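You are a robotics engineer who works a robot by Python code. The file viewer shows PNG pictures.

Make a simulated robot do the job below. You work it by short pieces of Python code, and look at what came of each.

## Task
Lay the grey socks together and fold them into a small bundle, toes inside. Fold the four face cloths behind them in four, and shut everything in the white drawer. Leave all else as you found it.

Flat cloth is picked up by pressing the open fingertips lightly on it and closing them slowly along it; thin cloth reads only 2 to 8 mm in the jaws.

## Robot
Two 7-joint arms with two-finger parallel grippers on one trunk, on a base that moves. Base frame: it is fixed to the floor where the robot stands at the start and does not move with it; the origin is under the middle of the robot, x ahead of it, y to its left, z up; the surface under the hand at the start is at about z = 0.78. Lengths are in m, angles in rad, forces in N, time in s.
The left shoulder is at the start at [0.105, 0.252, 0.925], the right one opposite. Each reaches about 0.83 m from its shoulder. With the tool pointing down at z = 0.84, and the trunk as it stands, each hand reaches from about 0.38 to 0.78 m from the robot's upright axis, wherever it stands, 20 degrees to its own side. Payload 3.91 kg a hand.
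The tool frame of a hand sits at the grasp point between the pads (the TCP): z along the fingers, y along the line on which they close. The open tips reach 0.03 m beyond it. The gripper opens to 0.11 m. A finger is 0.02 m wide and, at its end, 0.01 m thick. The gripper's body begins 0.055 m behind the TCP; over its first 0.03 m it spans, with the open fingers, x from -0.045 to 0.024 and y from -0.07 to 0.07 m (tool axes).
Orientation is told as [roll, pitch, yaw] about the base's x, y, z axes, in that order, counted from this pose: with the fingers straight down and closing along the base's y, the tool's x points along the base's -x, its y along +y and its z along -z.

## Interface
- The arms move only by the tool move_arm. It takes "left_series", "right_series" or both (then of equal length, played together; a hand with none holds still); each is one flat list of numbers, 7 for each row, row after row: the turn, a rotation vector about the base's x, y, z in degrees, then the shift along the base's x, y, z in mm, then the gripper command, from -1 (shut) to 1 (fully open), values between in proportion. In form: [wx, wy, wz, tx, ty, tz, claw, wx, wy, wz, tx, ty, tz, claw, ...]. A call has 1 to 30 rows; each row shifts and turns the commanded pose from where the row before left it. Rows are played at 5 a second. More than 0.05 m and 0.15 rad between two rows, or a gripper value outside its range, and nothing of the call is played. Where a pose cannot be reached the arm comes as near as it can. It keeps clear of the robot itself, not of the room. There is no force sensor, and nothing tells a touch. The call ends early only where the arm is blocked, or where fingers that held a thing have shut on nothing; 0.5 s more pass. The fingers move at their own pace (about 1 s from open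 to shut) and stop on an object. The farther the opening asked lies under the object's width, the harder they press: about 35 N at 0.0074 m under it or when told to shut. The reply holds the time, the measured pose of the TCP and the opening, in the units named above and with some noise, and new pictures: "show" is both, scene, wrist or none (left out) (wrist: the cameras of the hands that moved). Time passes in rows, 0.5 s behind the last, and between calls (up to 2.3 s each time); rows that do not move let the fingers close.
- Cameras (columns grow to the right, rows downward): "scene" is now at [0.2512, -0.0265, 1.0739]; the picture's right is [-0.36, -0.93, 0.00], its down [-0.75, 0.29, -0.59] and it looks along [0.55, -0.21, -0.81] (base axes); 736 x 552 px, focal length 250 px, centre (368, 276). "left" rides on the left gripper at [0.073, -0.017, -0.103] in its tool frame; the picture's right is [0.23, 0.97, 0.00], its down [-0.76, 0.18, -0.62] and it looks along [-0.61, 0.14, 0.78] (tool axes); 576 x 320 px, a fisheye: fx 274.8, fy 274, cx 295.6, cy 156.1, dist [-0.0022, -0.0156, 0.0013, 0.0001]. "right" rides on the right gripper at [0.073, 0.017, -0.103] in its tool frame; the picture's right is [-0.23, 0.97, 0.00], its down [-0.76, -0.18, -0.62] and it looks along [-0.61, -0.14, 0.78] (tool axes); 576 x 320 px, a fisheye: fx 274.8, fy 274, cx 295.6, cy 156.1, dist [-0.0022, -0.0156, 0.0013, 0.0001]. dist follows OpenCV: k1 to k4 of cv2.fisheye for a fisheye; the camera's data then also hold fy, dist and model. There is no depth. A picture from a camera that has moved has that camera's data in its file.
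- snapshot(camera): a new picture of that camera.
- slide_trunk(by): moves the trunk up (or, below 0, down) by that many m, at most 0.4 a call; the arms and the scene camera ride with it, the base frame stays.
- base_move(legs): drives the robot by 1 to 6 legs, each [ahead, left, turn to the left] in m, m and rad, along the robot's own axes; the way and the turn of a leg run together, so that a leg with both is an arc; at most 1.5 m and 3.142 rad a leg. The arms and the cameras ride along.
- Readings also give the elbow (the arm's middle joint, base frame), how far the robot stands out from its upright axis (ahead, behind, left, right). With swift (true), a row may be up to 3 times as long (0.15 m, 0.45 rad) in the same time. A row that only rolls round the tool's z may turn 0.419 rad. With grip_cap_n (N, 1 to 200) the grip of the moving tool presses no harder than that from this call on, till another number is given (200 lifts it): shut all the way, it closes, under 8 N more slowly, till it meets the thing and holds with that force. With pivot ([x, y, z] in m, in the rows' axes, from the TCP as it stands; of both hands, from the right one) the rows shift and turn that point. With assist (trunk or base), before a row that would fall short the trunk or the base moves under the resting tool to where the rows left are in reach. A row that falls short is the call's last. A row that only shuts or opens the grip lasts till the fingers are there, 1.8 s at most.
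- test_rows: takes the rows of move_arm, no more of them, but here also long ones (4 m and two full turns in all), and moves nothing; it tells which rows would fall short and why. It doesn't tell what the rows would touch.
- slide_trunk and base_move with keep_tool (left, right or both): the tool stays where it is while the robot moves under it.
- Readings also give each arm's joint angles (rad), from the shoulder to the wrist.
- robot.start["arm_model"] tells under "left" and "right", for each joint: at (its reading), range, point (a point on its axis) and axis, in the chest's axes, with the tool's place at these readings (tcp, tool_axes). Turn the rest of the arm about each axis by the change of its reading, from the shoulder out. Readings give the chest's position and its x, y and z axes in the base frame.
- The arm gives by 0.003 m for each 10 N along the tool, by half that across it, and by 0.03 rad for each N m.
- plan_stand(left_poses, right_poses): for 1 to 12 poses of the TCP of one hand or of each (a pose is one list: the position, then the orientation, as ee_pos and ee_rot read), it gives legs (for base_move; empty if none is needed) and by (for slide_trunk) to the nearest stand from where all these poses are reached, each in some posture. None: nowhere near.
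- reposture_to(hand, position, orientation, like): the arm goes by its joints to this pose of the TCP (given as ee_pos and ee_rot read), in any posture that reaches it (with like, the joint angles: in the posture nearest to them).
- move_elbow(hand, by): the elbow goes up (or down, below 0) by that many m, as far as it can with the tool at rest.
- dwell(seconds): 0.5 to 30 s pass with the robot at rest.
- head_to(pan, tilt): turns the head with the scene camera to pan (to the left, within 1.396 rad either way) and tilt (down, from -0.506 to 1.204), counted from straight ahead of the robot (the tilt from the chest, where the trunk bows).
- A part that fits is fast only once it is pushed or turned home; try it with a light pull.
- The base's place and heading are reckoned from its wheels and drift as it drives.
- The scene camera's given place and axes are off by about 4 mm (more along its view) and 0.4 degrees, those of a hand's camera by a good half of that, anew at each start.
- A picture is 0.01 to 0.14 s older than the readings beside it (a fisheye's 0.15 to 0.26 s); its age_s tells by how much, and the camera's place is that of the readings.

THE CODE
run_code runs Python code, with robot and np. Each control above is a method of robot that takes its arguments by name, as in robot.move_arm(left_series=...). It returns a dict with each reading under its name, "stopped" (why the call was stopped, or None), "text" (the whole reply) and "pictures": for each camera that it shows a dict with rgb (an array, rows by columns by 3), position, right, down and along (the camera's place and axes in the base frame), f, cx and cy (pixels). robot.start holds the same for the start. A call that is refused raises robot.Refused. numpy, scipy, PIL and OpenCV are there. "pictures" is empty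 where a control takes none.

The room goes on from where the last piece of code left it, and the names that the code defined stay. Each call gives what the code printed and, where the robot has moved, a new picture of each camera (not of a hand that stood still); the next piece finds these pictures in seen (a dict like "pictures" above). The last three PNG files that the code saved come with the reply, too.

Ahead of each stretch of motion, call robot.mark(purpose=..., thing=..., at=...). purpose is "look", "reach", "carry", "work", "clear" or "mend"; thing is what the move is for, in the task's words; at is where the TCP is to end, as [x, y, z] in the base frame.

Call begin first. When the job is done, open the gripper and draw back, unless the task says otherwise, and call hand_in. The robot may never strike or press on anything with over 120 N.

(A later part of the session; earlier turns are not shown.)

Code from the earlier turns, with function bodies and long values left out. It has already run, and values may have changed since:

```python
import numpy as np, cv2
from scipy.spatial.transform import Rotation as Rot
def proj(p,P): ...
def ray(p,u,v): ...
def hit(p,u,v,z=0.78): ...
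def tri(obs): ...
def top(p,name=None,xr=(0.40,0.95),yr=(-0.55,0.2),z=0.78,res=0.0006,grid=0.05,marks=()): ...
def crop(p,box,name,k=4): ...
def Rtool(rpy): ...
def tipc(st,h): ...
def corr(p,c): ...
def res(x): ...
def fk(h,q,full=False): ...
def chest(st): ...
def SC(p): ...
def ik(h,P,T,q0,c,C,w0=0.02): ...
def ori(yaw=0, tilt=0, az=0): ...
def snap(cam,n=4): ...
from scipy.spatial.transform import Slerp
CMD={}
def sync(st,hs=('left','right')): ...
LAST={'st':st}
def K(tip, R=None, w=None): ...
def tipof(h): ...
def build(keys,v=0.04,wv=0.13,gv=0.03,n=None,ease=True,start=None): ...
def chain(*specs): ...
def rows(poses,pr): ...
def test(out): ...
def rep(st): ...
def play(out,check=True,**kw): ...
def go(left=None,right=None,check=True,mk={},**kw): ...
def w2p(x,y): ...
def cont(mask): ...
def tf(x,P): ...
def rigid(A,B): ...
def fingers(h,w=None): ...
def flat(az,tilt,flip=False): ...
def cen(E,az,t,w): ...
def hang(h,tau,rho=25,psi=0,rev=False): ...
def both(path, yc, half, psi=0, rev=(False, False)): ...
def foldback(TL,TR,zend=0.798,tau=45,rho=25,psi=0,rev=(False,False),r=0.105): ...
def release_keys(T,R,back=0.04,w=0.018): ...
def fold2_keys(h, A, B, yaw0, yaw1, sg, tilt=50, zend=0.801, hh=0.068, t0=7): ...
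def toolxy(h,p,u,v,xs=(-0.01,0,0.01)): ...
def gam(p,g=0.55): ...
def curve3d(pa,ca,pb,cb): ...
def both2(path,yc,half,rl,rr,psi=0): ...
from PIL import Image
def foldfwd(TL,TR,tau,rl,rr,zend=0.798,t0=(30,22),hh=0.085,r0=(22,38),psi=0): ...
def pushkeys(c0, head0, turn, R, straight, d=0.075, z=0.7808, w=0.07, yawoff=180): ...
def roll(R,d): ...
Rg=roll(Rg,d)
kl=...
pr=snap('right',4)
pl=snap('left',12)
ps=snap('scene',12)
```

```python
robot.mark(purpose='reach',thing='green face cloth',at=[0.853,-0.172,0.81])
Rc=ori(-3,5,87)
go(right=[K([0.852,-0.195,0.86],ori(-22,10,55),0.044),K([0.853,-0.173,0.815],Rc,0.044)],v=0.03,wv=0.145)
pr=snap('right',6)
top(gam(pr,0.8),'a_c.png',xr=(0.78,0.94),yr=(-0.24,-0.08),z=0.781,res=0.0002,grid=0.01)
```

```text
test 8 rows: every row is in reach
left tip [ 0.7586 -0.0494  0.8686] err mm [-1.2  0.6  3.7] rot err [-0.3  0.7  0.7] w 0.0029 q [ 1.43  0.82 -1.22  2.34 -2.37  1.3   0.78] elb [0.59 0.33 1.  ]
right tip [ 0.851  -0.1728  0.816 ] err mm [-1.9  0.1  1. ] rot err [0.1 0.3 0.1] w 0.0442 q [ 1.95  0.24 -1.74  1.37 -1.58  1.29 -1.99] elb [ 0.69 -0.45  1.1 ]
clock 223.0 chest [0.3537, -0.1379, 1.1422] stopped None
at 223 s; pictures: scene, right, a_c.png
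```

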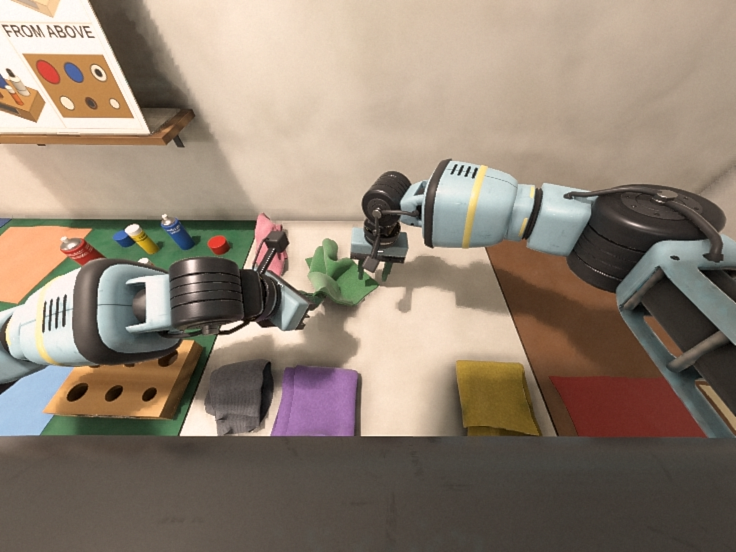

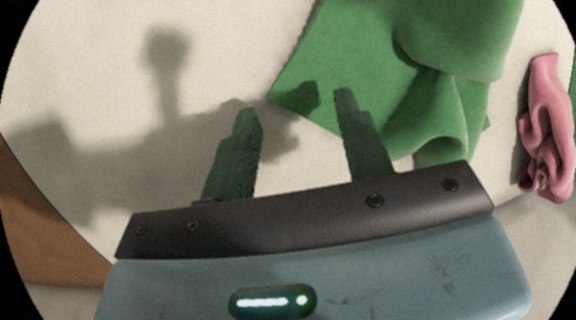

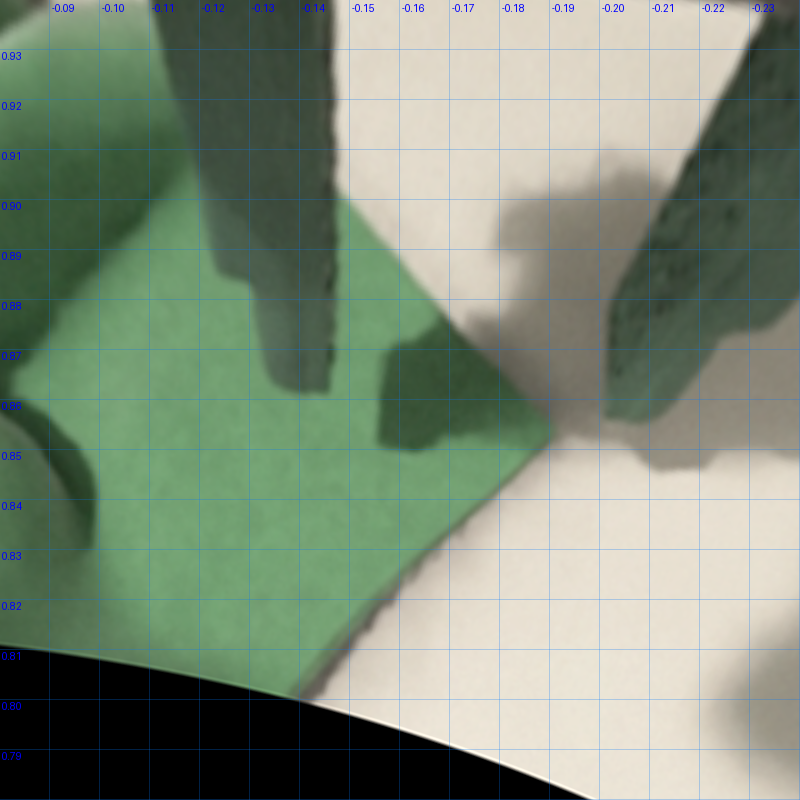

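```python
Rc=ori(-2,5,88)
c0=np.array([0.856,-0.176,0.7795]);c1=np.array([0.8563,-0.168,0.779])
play(chain((dict(right=[K(c0+[0,0,0.01],Rc,0.044),K(c0,Rc,0.044)]),dict(v=[0.02,0.008])),(dict(right=[K(c1,Rc,0.0)]),dict(n=6,ease=False))))
pr=snap('right',4)
crop(gam(pr,0.7),(200,20,400,220),'a_c.png',5)
```

```text
test 10 rows: every row is in reach
left tip [ 0.7583 -0.0494  0.8685] err mm [-1.6  0.5  3.6] rot err [-0.2  0.7  0.7] w 0.0029 q [ 1.43  0.82 -1.22  2.34 -2.37  1.3   0.78] elb [0.59 0.33 1.  ]
right tip [ 0.8549 -0.1685  0.7827] err mm [-1.5 -0.6  3.7] rot err [ 0.2 -0.3  0.2] w 0.0029 q [ 1.9   0.21 -1.76  1.3  -1.62  1.24 -2.03] elb [ 0.69 -0.44  1.08]
clock 225.3 chest [0.3533, -0.138, 1.1423] stopped None
at 225 s; pictures: scene, right, a_c.png
```

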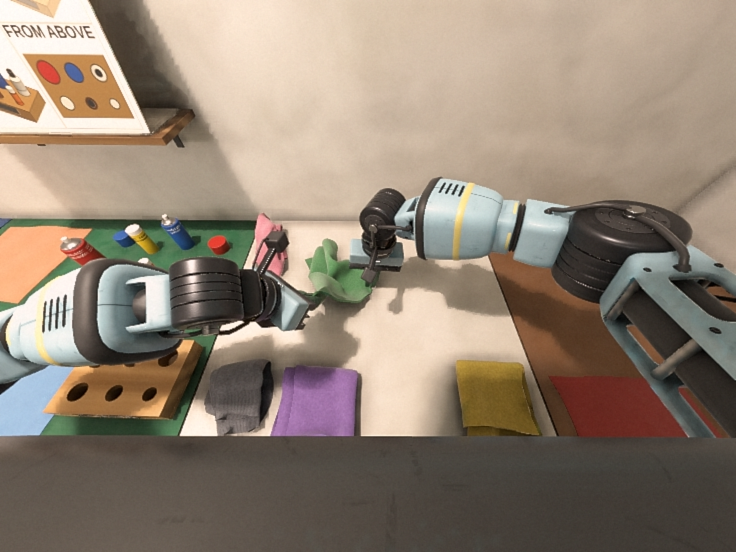

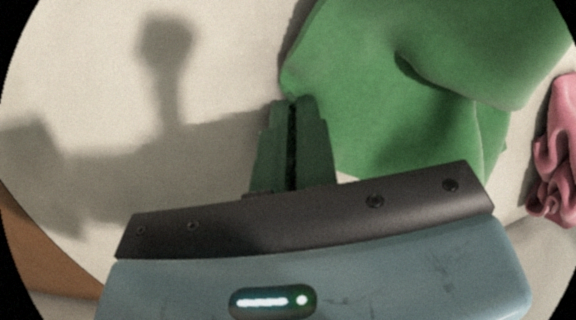

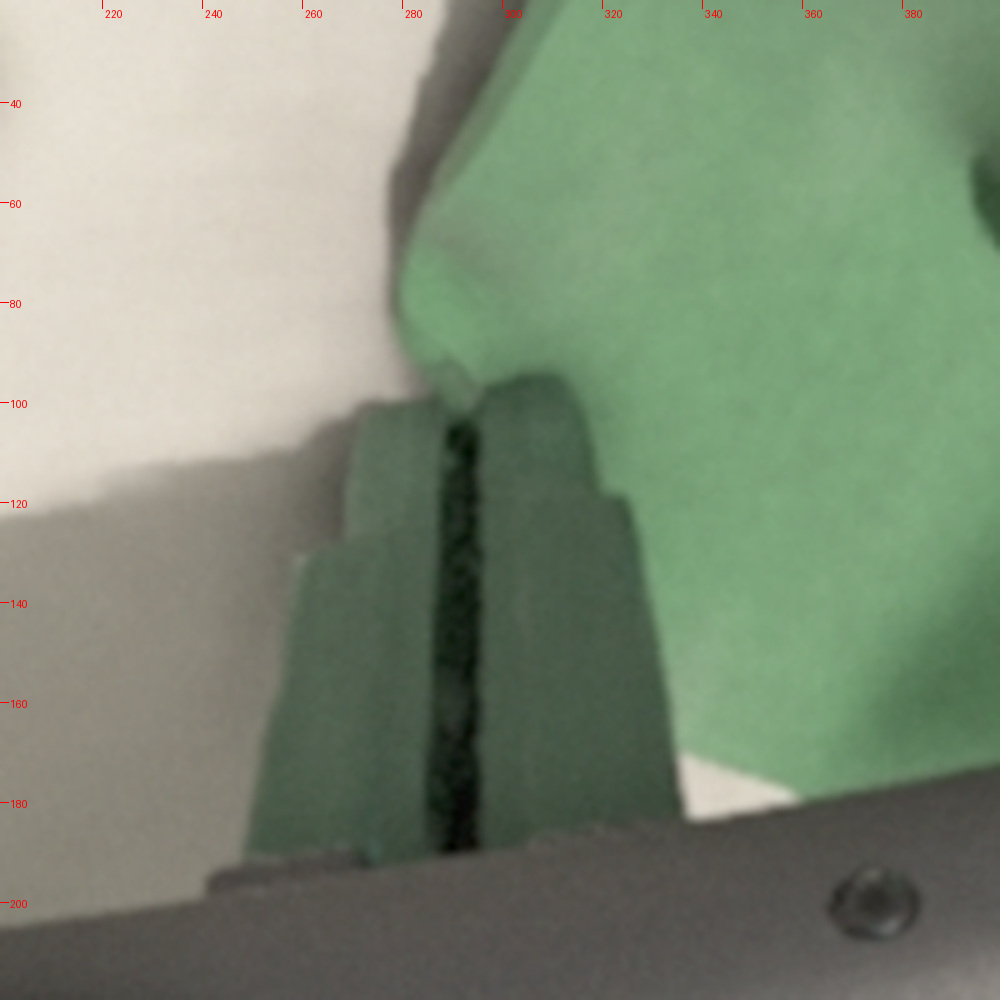

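```python
ps=snap('scene',12);pr=snap('right',12)
crop(gam(ps,0.7),(345,255,405,305),'a_d.png',16)
crop(gam(pr,0.5),(260,60,330,170),'a_c.png',9)
toolxy('right',pr,292,103,xs=(0.01,0,-0.01))
toolxy('right',pr,292,150,xs=(0.01,0,-0.01))
```

```text
tool x,y,depth in jaws mm [10.   0.8  8.9] world [ 0.8449 -0.1682  0.7916]
  tool x,y,depth in jaws mm [  0.   -1.8 -10.9] world [ 0.855  -0.1693  0.7717]
  tool x,y,depth in jaws mm [-10.   -4.4 -30.8] world [ 0.865  -0.1704  0.7517]
  tool x,y,depth in jaws mm [10.   1.2 48.2] world [ 0.8446 -0.1714  0.8308]
  tool x,y,depth in jaws mm [ 0.  -1.3 34.7] world [ 0.8546 -0.173   0.8171]
  tool x,y,depth in jaws mm [-10.   -3.9  21.2] world [ 0.8646 -0.1746  0.8035]
at 225 s; pictures: a_d.png, a_c.png
```

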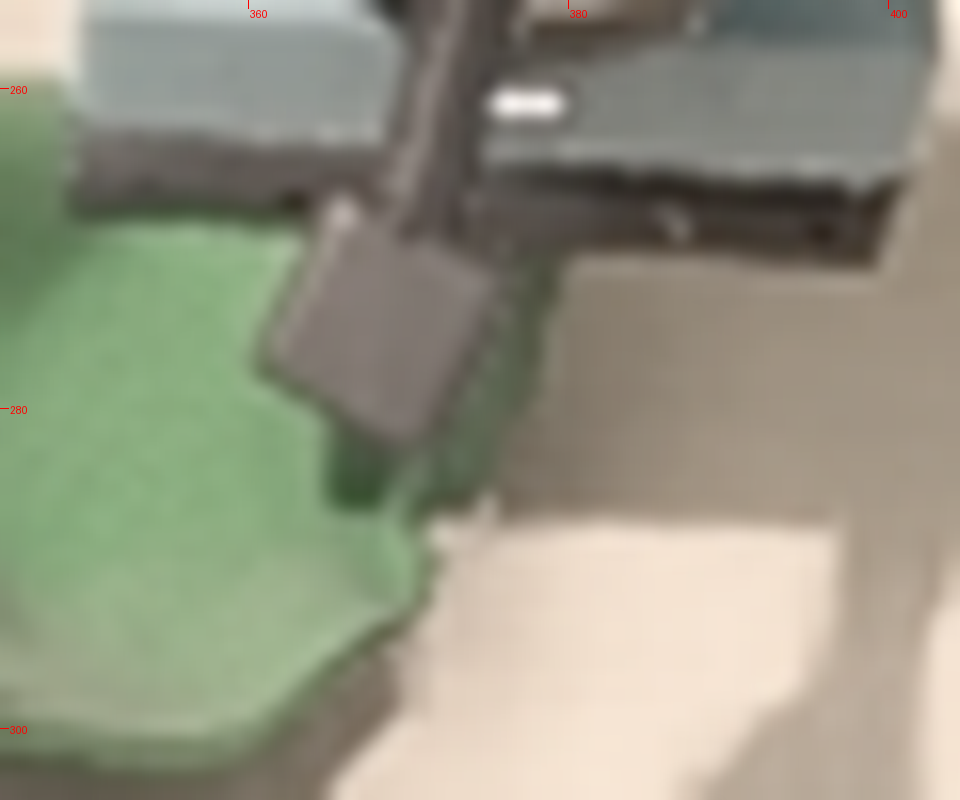

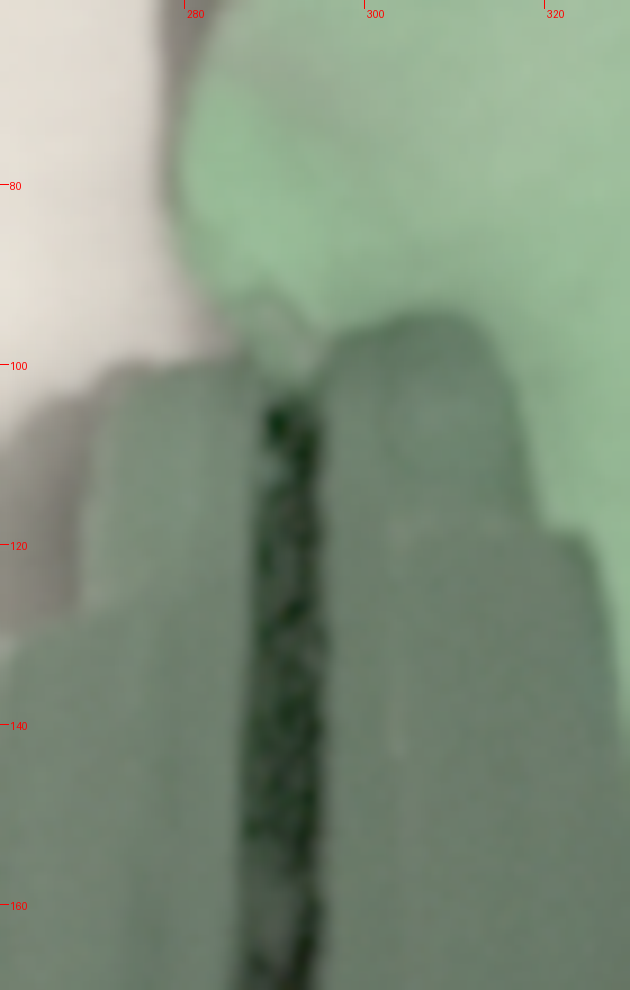

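```python
def mixR(Ra,Rb,f): return Slerp([0,1],Rot.from_matrix(np.array([Ra,Rb])))(f).as_matrix()
robot.mark(purpose='work',thing='green face cloth',at=[0.735,-0.22,1.085])
RL=hang('left',20,20);RR=hang('right',20,30)
kl=[K([0.775,-0.06,0.915],mixR(CMD['left'][1],RL,0.25)),K([0.77,-0.10,1.0],mixR(CMD['left'][1],RL,0.7)),K([0.745,-0.118,1.06],RL)]
kr=[K([0.84,-0.195,0.86],mixR(CMD['right'][1],RR,0.25)),K([0.79,-0.28,0.98],mixR(CMD['right'][1],RR,0.7)),K([0.745,-0.322,1.06],RR)]
go(left=kl,right=kr,v=0.032)
ps=snap('scene',4);pl=snap('left',4);pr=snap('right',4)
crop(gam(ps,0.7),(280,150,560,350),'a_c.png',4)
```

```text
test 13 rows: every row is in reach
left tip [ 0.7429 -0.1168  1.0633] err mm [-2.2  0.9  3.4] rot err [0.3 0.3 0.9] w 0.0029 q [ 2.02  0.5  -1.12  2.16 -1.71  1.64  0.03] elb [0.69 0.24 1.14]
right tip [ 0.7433 -0.3221  1.0612] err mm [-1.7 -0.1  1.2] rot err [-0.2 -0.2  0.4] w 0.0026 q [ 2.22  1.14 -1.4   2.24 -1.35  1.17 -0.56] elb [ 0.52 -0.69  1.17]
clock 228.5 chest [0.3537, -0.1379, 1.1427] stopped None
at 232 s; pictures: scene, right, left, a_c.png
```

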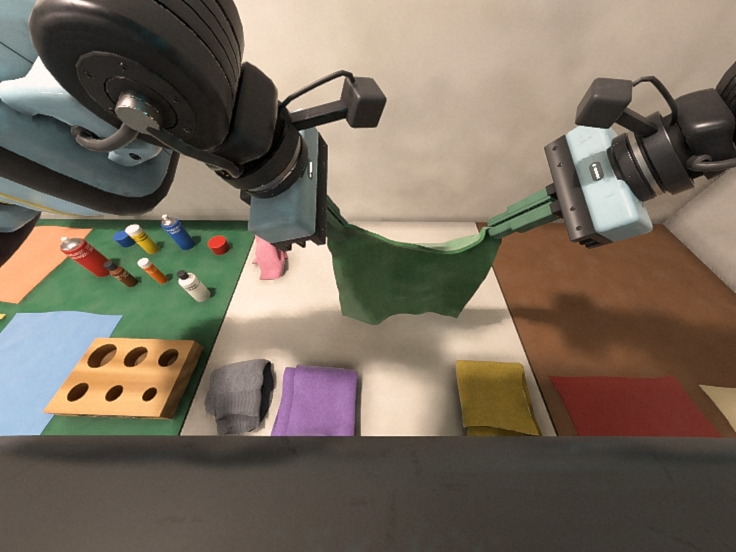

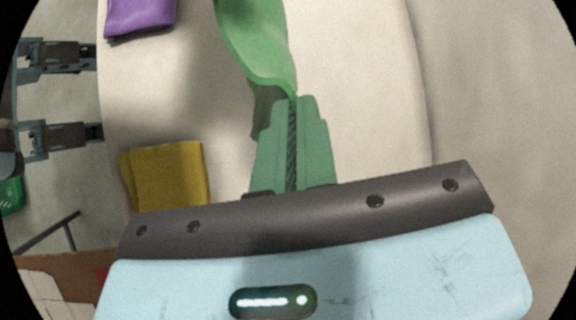

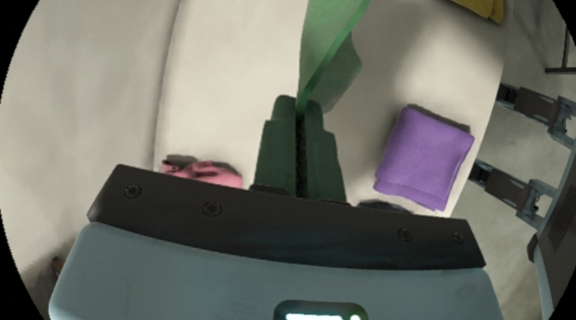

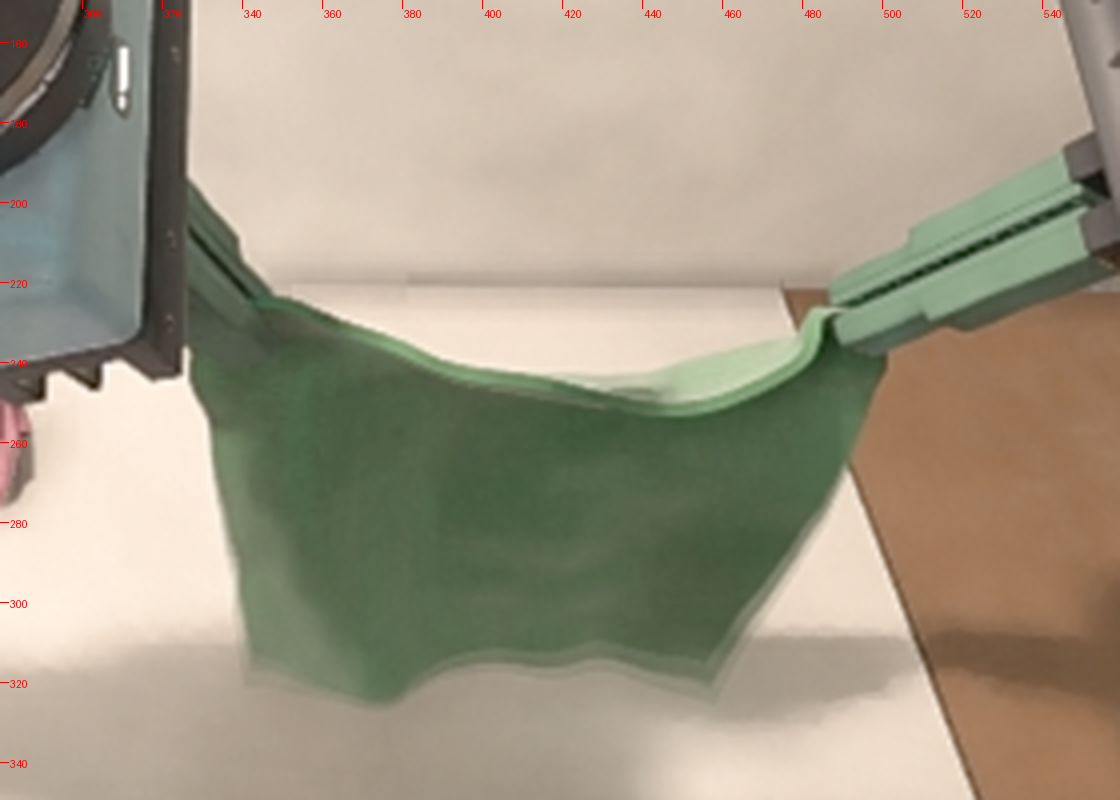

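```python
print(tipof('left'),tipof('right'),LAST['st']['left_ee_pos'])
robot.mark(purpose='work',thing='green face cloth',at=[0.865,-0.22,0.93])
ks=both2([(0.738,1.038,16),(0.775,1.008,12),(0.83,0.952,8),(0.872,0.905,5)],-0.22,0.107,20,30)
go(**ks,v=0.025)
ps=snap('scene',4);pl=snap('left',4);pr=snap('right',4)
top(gam(ps,0.8),'a_scene.png',xr=(0.66,0.98),yr=(-0.42,-0.02),z=0.781,res=0.0005)
top(gam(pl,0.7),'a_left.png',xr=(0.66,0.98),yr=(-0.42,-0.02),z=0.781,res=0.0005)
top(gam(pr,0.8),'a_right.png',xr=(0.66,0.98),yr=(-0.42,-0.02),z=0.781,res=0.0005)
```

```text
[ 0.745 -0.118  1.06 ] [ 0.745 -0.322  1.06 ] [0.7332, -0.1068, 1.0899]
test 10 rows: every row is in reach
left tip [ 0.8701 -0.1121  0.9075] err mm [-1.9  0.7  2.5] rot err [0.2 0.2 0.7] w 0.0029 q [ 1.77  0.43 -1.23  1.56 -1.75  1.44 -0.48] elb [0.69 0.22 1.06]
right tip [ 0.8701 -0.3273  0.9062] err mm [-2.  -0.3  1.2] rot err [ 0.1 -0.3  0. ] w 0.0026 q [ 1.96  0.82 -1.56  1.58 -1.27  1.12 -0.95] elb [ 0.61 -0.62  1.11]
clock 234.4 chest [0.3535, -0.1379, 1.1426] stopped None
at 235 s; pictures: scene, right, left, a_scene.png, a_left.png, a_right.png
```

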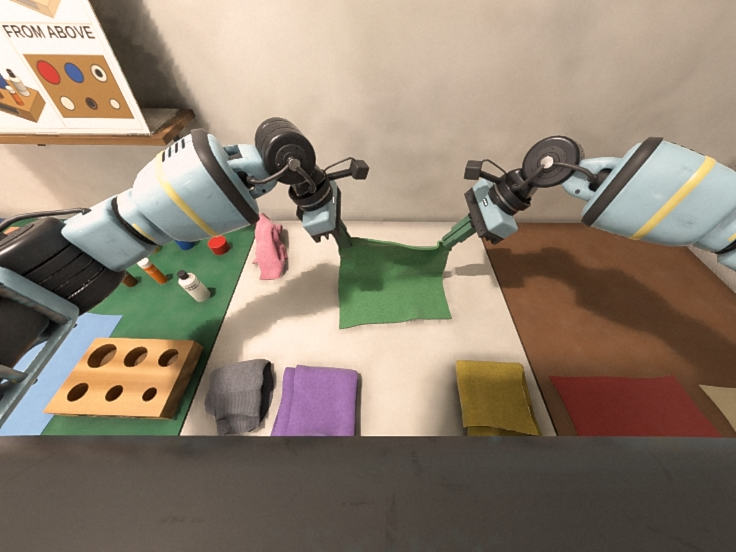

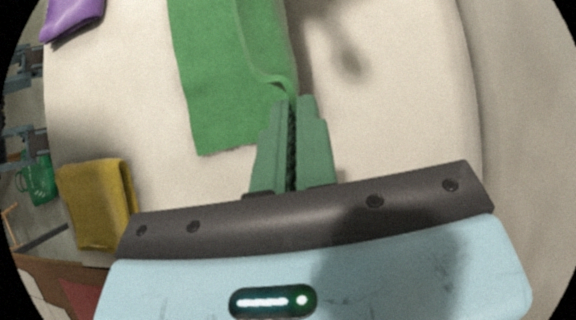

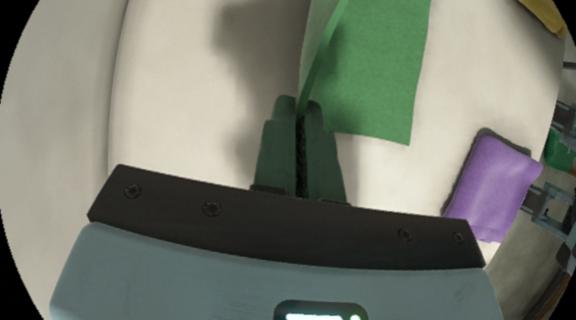

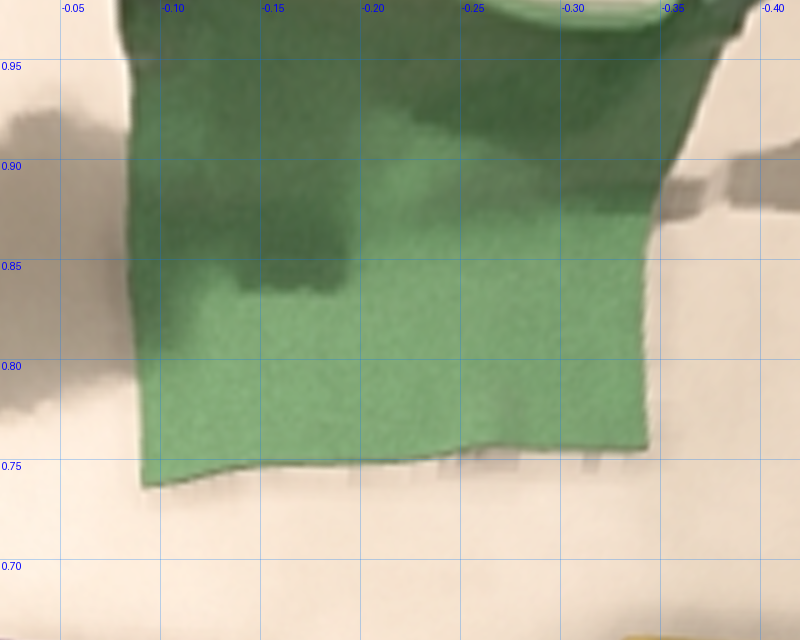

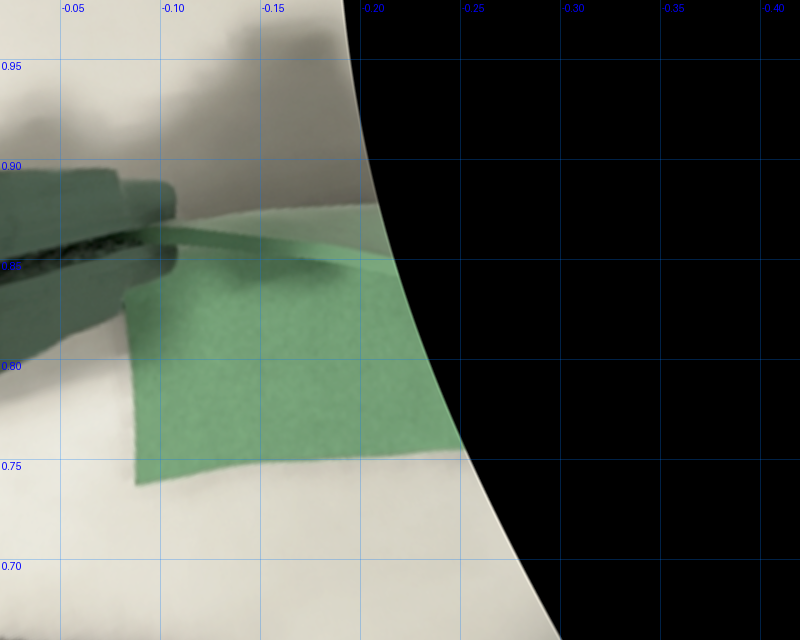

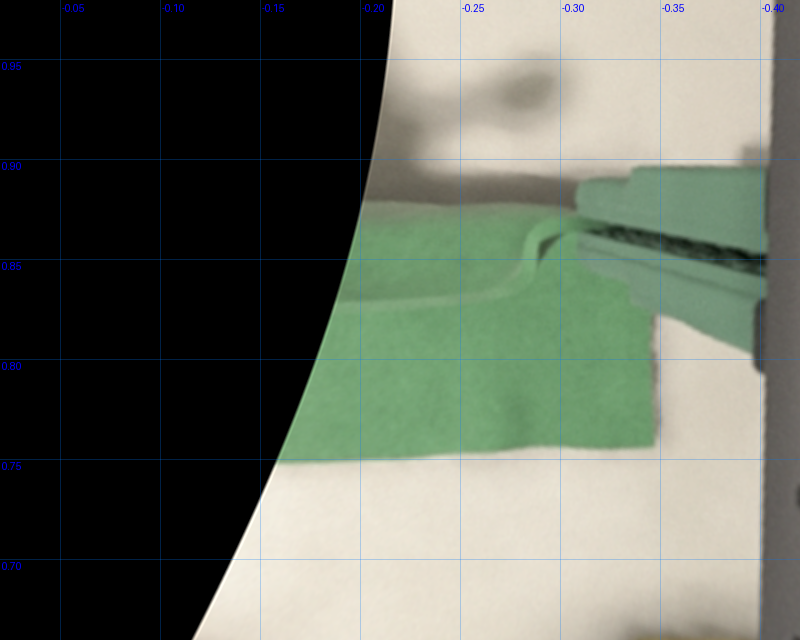

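```python
robot.mark(purpose='work',thing='green face cloth',at=[0.755,-0.105,0.82])
kl=foldback((0.772,-0.112),(0.794,-0.327),tau=40,rho=20)['left']
kr=foldback((0.772,-0.112),(0.794,-0.327),tau=40,rho=27)['right']
go(left=kl,right=kr,v=0.025)
ps=snap('scene',4);pl=snap('left',4);pr=snap('right',4)
top(gam(ps,0.8),'a_scene.png',xr=(0.70,0.94),yr=(-0.42,-0.02),z=0.785,res=0.0005,grid=0.02)
top(gam(pl,0.7),'a_left.png',xr=(0.70,0.94),yr=(-0.42,-0.02),z=0.785,res=0.0005,grid=0.02)
top(gam(pr,0.8),'a_right.png',xr=(0.70,0.94),yr=(-0.42,-0.02),z=0.785,res=0.0005,grid=0.02)
```

```text
test 8 rows: every row is in reach
left tip [ 0.7696 -0.1113  0.8005] err mm [-2.4  0.5  2.6] rot err [-0.1  0.4  0.6] w 0.0029 q [ 1.44  0.6  -1.55  2.19 -2.86  1.27  0.02] elb [0.62 0.27 0.97]
right tip [ 0.7918 -0.327   0.7988] err mm [-2.1 -0.1  0.8] rot err [0.1 0.2 0.2] w 0.0026 q [ 1.58  1.09 -1.66  2.16 -2.63  0.59 -0.26] elb [ 0.52 -0.68  1.05]
clock 236.9 chest [0.3535, -0.1379, 1.1427] stopped None
at 237 s; pictures: scene, right, left, a_scene.png, a_left.png, a_right.png
```

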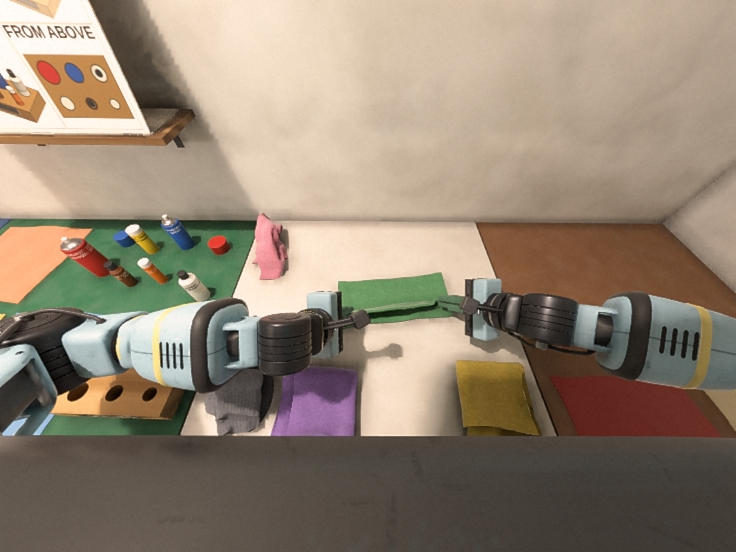

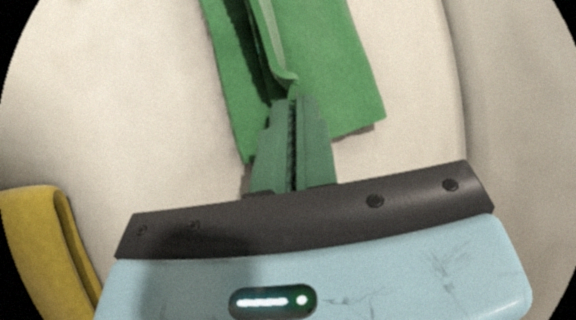

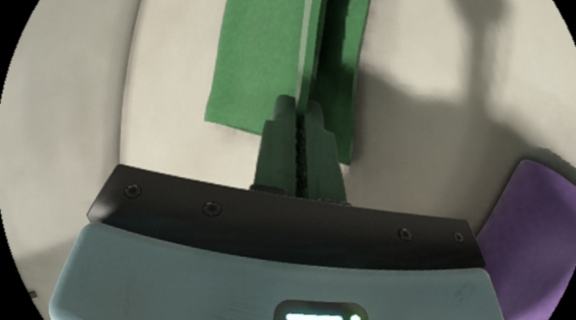

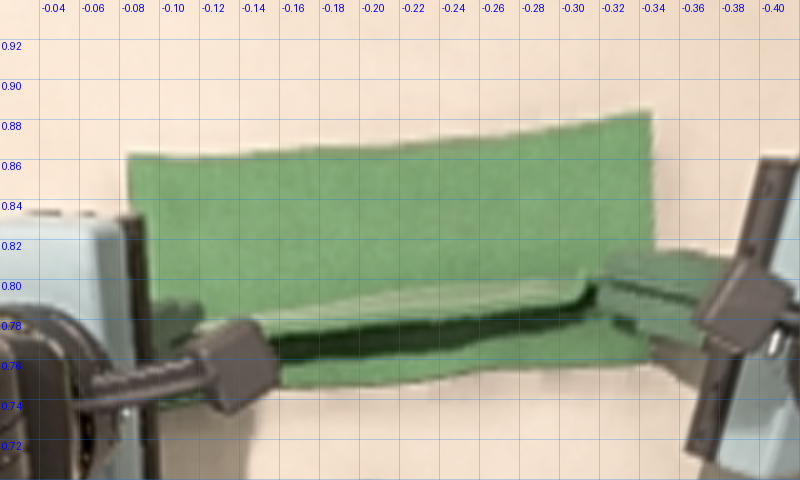

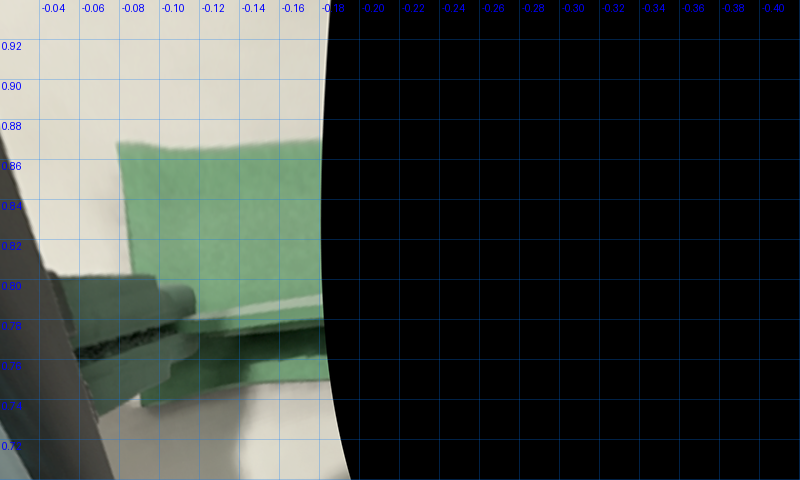

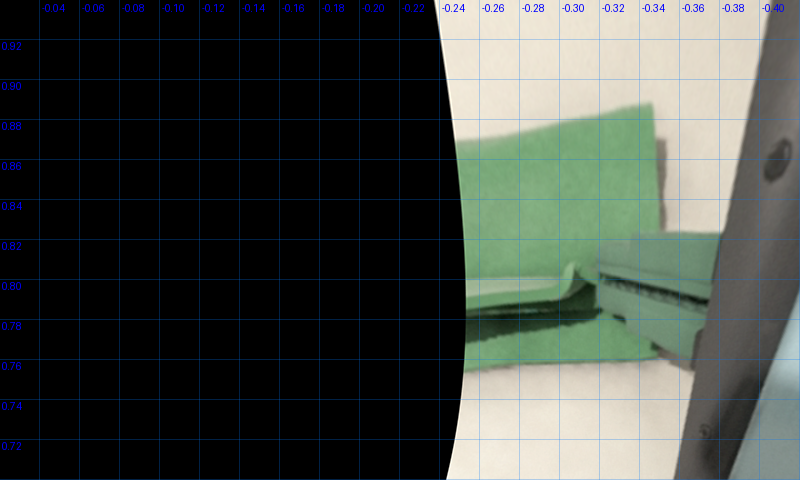

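```python
robot.mark(purpose='clear',thing='green face cloth',at=[0.74,-0.33,0.84])
ko={};kw={}
for h in CMD:
    a,b=release_keys(tipof(h),CMD[h][1],back=0.045,w=0.018)
    ko[h]=a;kw[h]=b
Rq=ori(4,7,-86)
kw['left']+=[K([0.745,-0.04,0.87],ori(85,25,-20),0.03),K([0.80,0.08,0.90],ori(60,12,-35),0.044),K([0.83,0.13,0.89],ori(50,8,-45),0.044)]
kw['right']+=[K([0.765,-0.32,0.86],ori(-65,25,30),0.04),K([0.79,-0.21,0.87],ori(-25,8,0),0.05),K([0.80,-0.115,0.845],Rq,0.05)]
play(chain((ko,dict(n=2,ease=False)),(kw,dict(v=[0.015,0.018,0.035,0.04,0.035],wv=0.145))))
ps=snap('scene',4);pl=snap('left',6);pr=snap('right',4);pk1=pl
top(gam(ps,0.8),'a_scene.png',xr=(0.70,0.94),yr=(-0.42,-0.02),z=0.785,res=0.0005,grid=0.02)
top(gam(pr,0.8),'a_right.png',xr=(0.70,0.94),yr=(-0.42,-0.02),z=0.785,res=0.0005,grid=0.02)
```

```text
test 19 rows: every row is in reach
left tip [0.8283 0.1314 0.8926] err mm [-1.7  1.1  2.6] rot err [ 0.4 -0.   0.8] w 0.0429 q [ 2.28  0.96 -1.97  1.86 -1.51  1.21 -1.36] elb [0.59 0.36 1.18]
right tip [ 0.7978 -0.1152  0.846 ] err mm [-2.1 -0.1  1. ] rot err [-0.1  0.1  0.2] w 0.0506 q [ 2.01  0.01 -1.77  1.37 -1.59  1.49 -1.87] elb [ 0.7  -0.37  1.12]
clock 241.8 chest [0.3527, -0.1378, 1.1466] stopped None
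at 242 s; pictures: scene, right, left, a_scene.png, a_right.png
```

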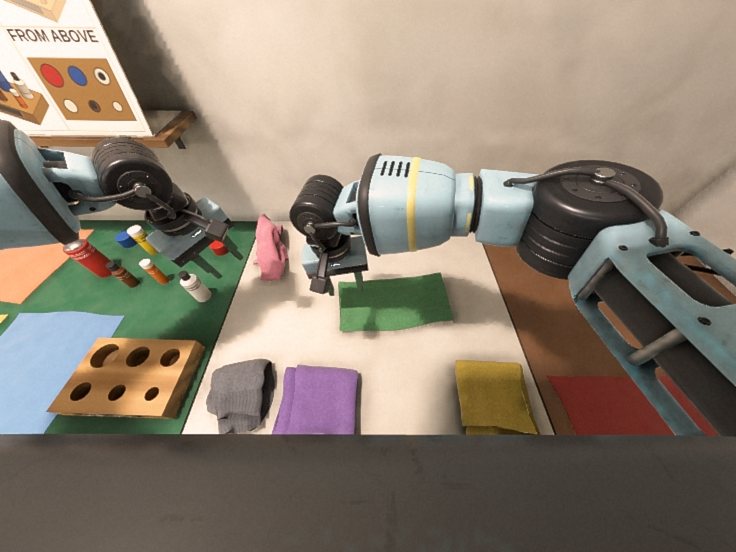

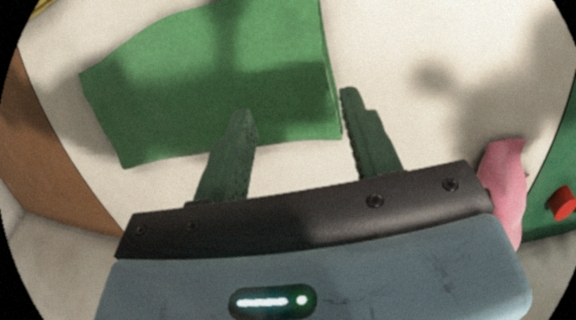

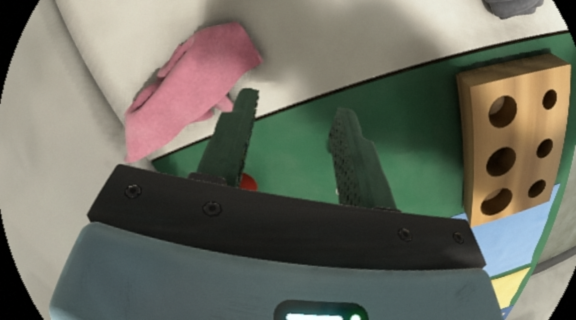

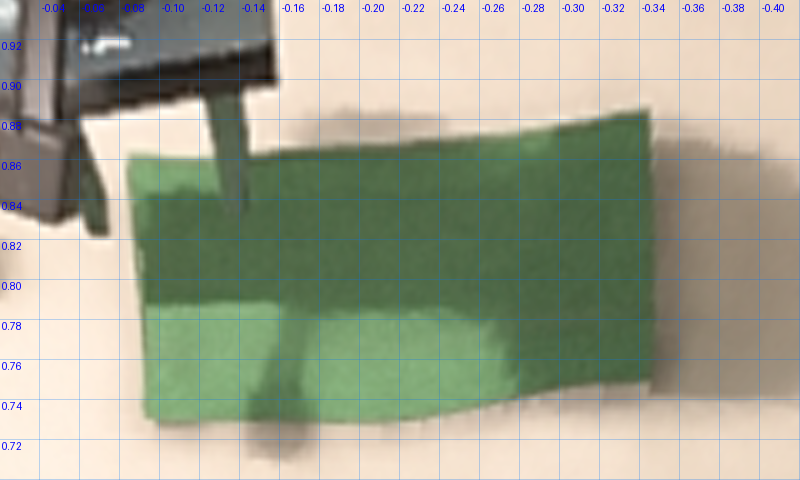

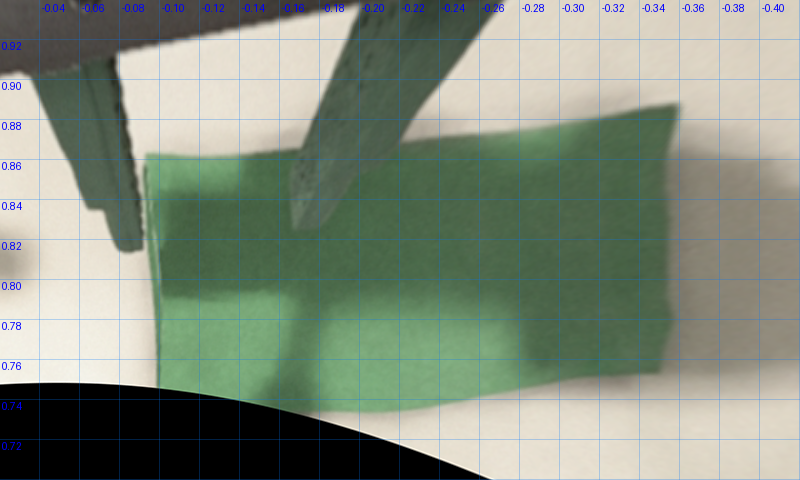

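```python
robot.mark(purpose='reach',thing='green face cloth',at=[0.80,-0.12,0.81])
Rq=ori(3,7,-87)
c0=np.array([0.80,-0.112,0.781]);c1=np.array([0.8007,-0.125,0.7795])
o=chain((dict(right=[K(c0+[0,0,0.016],Rq,0.052),K(c0,Rq,0.052)]),dict(v=[0.028,0.011])),(dict(right=[K(c1,Rq,0.0)]),dict(n=7,ease=False)))
play(o)
ps=snap('scene',4);pr=snap('right',4)
top(gam(ps,0.8),'a_scene.png',xr=(0.70,0.94),yr=(-0.42,-0.02),z=0.785,res=0.0005,grid=0.02)
top(gam(pr,0.8),'a_right.png',xr=(0.70,0.94),yr=(-0.42,-0.02),z=0.785,res=0.0005,grid=0.02)
crop(gam(pr,0.7),(200,20,400,220),'a_c.png',4)
```

```text
test 12 rows: every row is in reach
left tip [0.8278 0.1316 0.8932] err mm [-2.2  1.3  3.2] rot err [ 0.4 -0.   0.9] w 0.0429 q [ 2.28  0.96 -1.97  1.86 -1.52  1.21 -1.36] elb [0.59 0.36 1.18]
right tip [ 0.7987 -0.1232  0.7852] err mm [-2.1  1.7  5.7] rot err [ 0.1 -0.2  0.3] w 0.008 q [ 1.92  0.01 -1.83  1.33 -1.67  1.4  -1.87] elb [ 0.69 -0.37  1.09]
clock 244.5 chest [0.3519, -0.1372, 1.1468] stopped None
at 245 s; pictures: scene, right, a_scene.png, a_right.png, a_c.png
```

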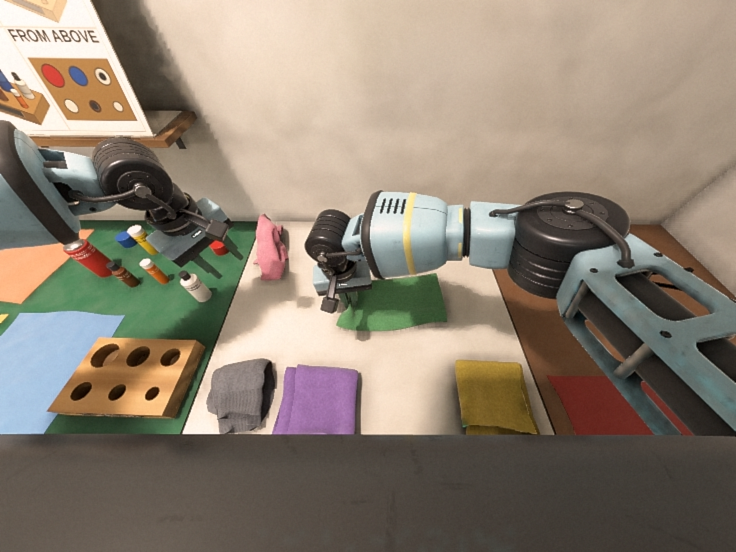

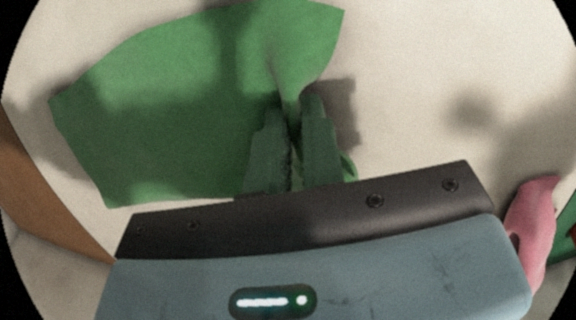

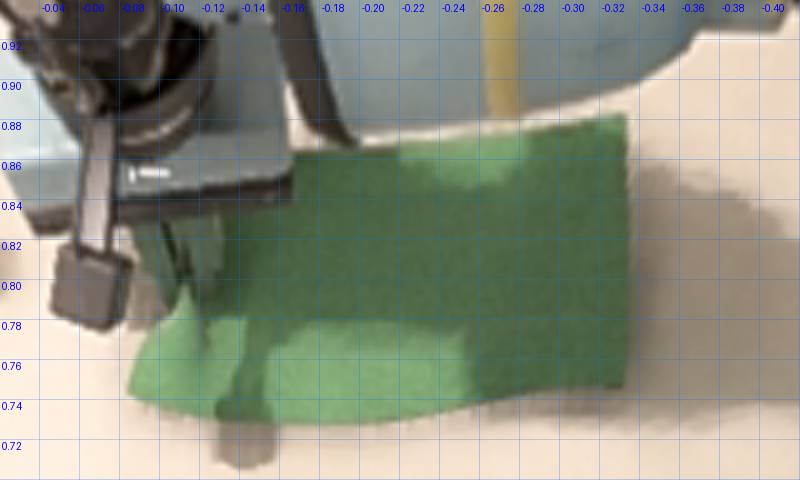

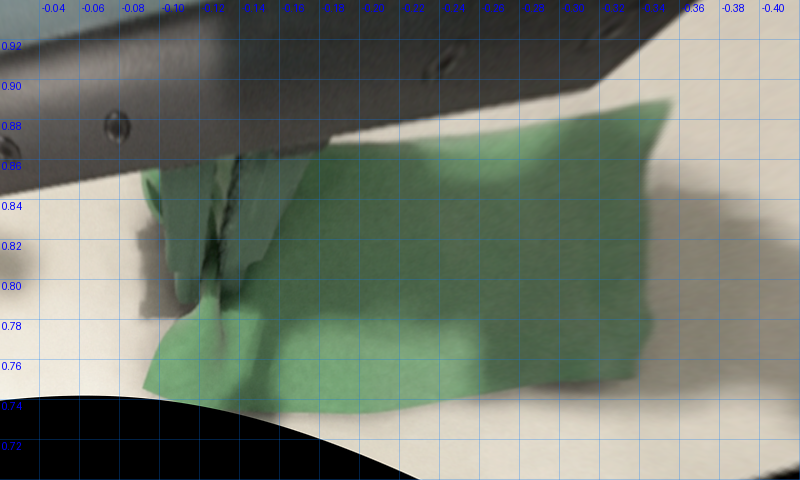

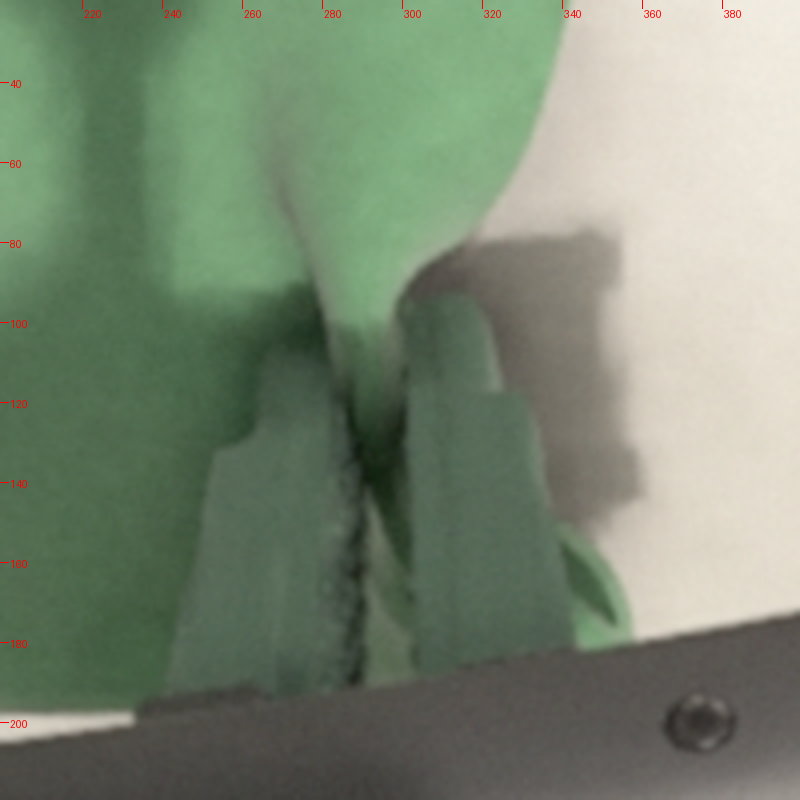

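```python
robot.mark(purpose='work',thing='green face cloth',at=[0.818,-0.317,0.82])
ks=fold2_keys('right',(0.8007,-0.125),(0.819,-0.294),3,1,-90,tilt=50)
Rend=ks[-1][1];Tend=ks[-1][0]
a,b=release_keys(Tend,Rend,back=0.055,w=0.022)
go(right=ks,v=0.028)
ps=snap('scene',4);pr=snap('right',4)
top(gam(ps,0.8),'a_scene.png',xr=(0.70,0.94),yr=(-0.42,-0.12),z=0.788,res=0.0004,grid=0.02)
crop(gam(pr,0.6),(190,0,400,200),'a_c.png',4)
```

```text
test 10 rows: every row is in reach
left tip [0.8283 0.131  0.8934] err mm [-1.7  0.7  3.4] rot err [ 0.4 -0.   0.9] w 0.0429 q [ 2.33  0.96 -2.01  1.87 -1.49  1.2  -1.36] elb [0.6  0.36 1.18]
right tip [ 0.8174 -0.2951  0.802 ] err mm [-1.6 -1.   1. ] rot err [-0.1 -0.2  0.1] w 0.0074 q [ 1.51  0.85 -1.37  1.55 -1.06  0.94 -2.87] elb [ 0.57 -0.63  1.02]
clock 247.1 chest [0.3533, -0.1375, 1.1432] stopped None
at 247 s; pictures: scene, right, a_scene.png, a_c.png
```

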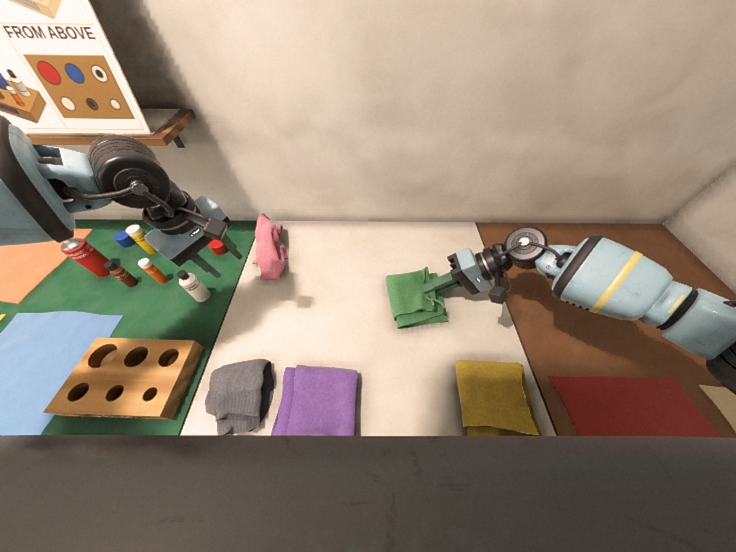

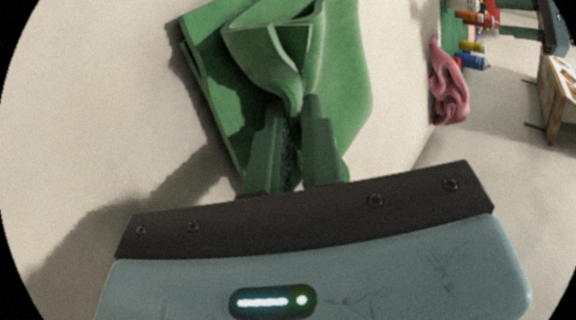

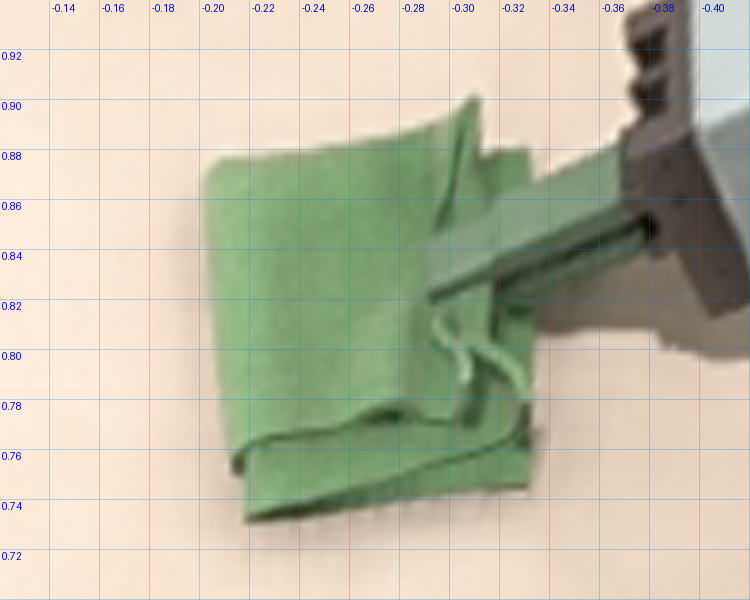

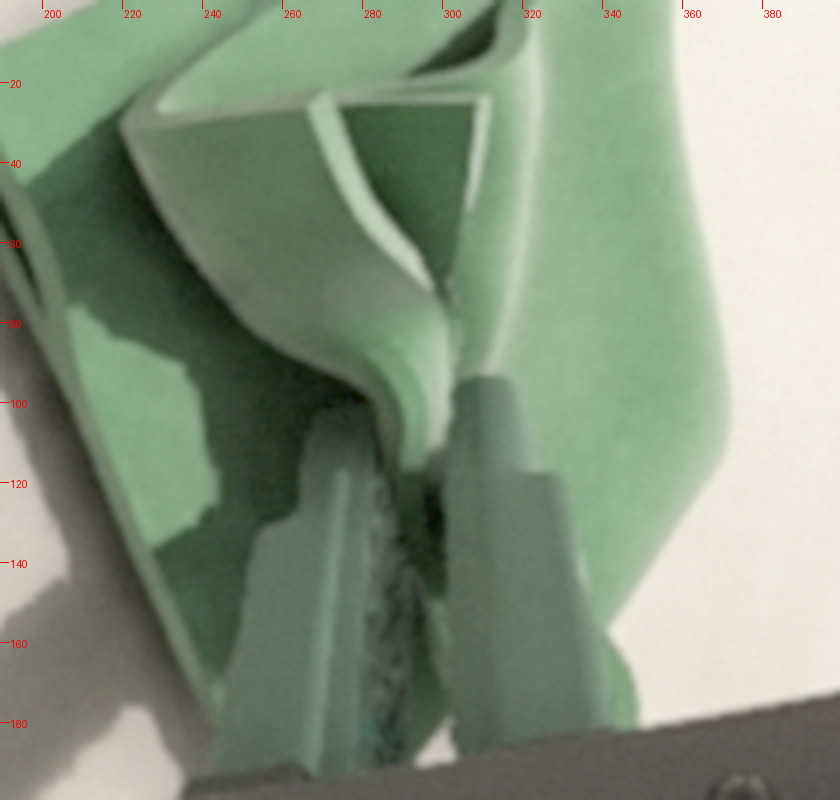

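```python
robot.mark(purpose='clear',thing='green face cloth',at=[0.83,-0.37,0.87])
b2=b+[K([0.835,-0.35,0.865],ori(1,22,91),0.06)]
play(chain((dict(right=a),dict(n=2,ease=False)),(dict(right=b2),dict(v=[0.016,0.018,0.03]))))
pr=snap('right',6);ps=snap('scene',6)
crop(gam(pr,0.6),(200,0,470,200),'a_c.png',4)
top(gam(ps,0.8),'a_scene.png',xr=(0.70,0.94),yr=(-0.42,-0.12),z=0.79,res=0.0004,grid=0.02)
```

```text
test 11 rows: every row is in reach
left tip [0.8282 0.1309 0.8932] err mm [-1.8  0.6  3.2] rot err [ 0.4 -0.   0.9] w 0.0429 q [ 2.33  0.96 -2.01  1.87 -1.49  1.2  -1.36] elb [0.6  0.36 1.18]
right tip [ 0.8332 -0.3502  0.8657] err mm [-1.8 -0.3  0.7] rot err [ 0.1  0.  -0.1] w 0.0595 q [ 1.88  0.85 -1.53  1.66 -1.4   1.24 -2.44] elb [ 0.6  -0.63  1.1 ]
clock 249.8 chest [0.3533, -0.1376, 1.1432] stopped None
at 250 s; pictures: scene, right, a_c.png, a_scene.png
```

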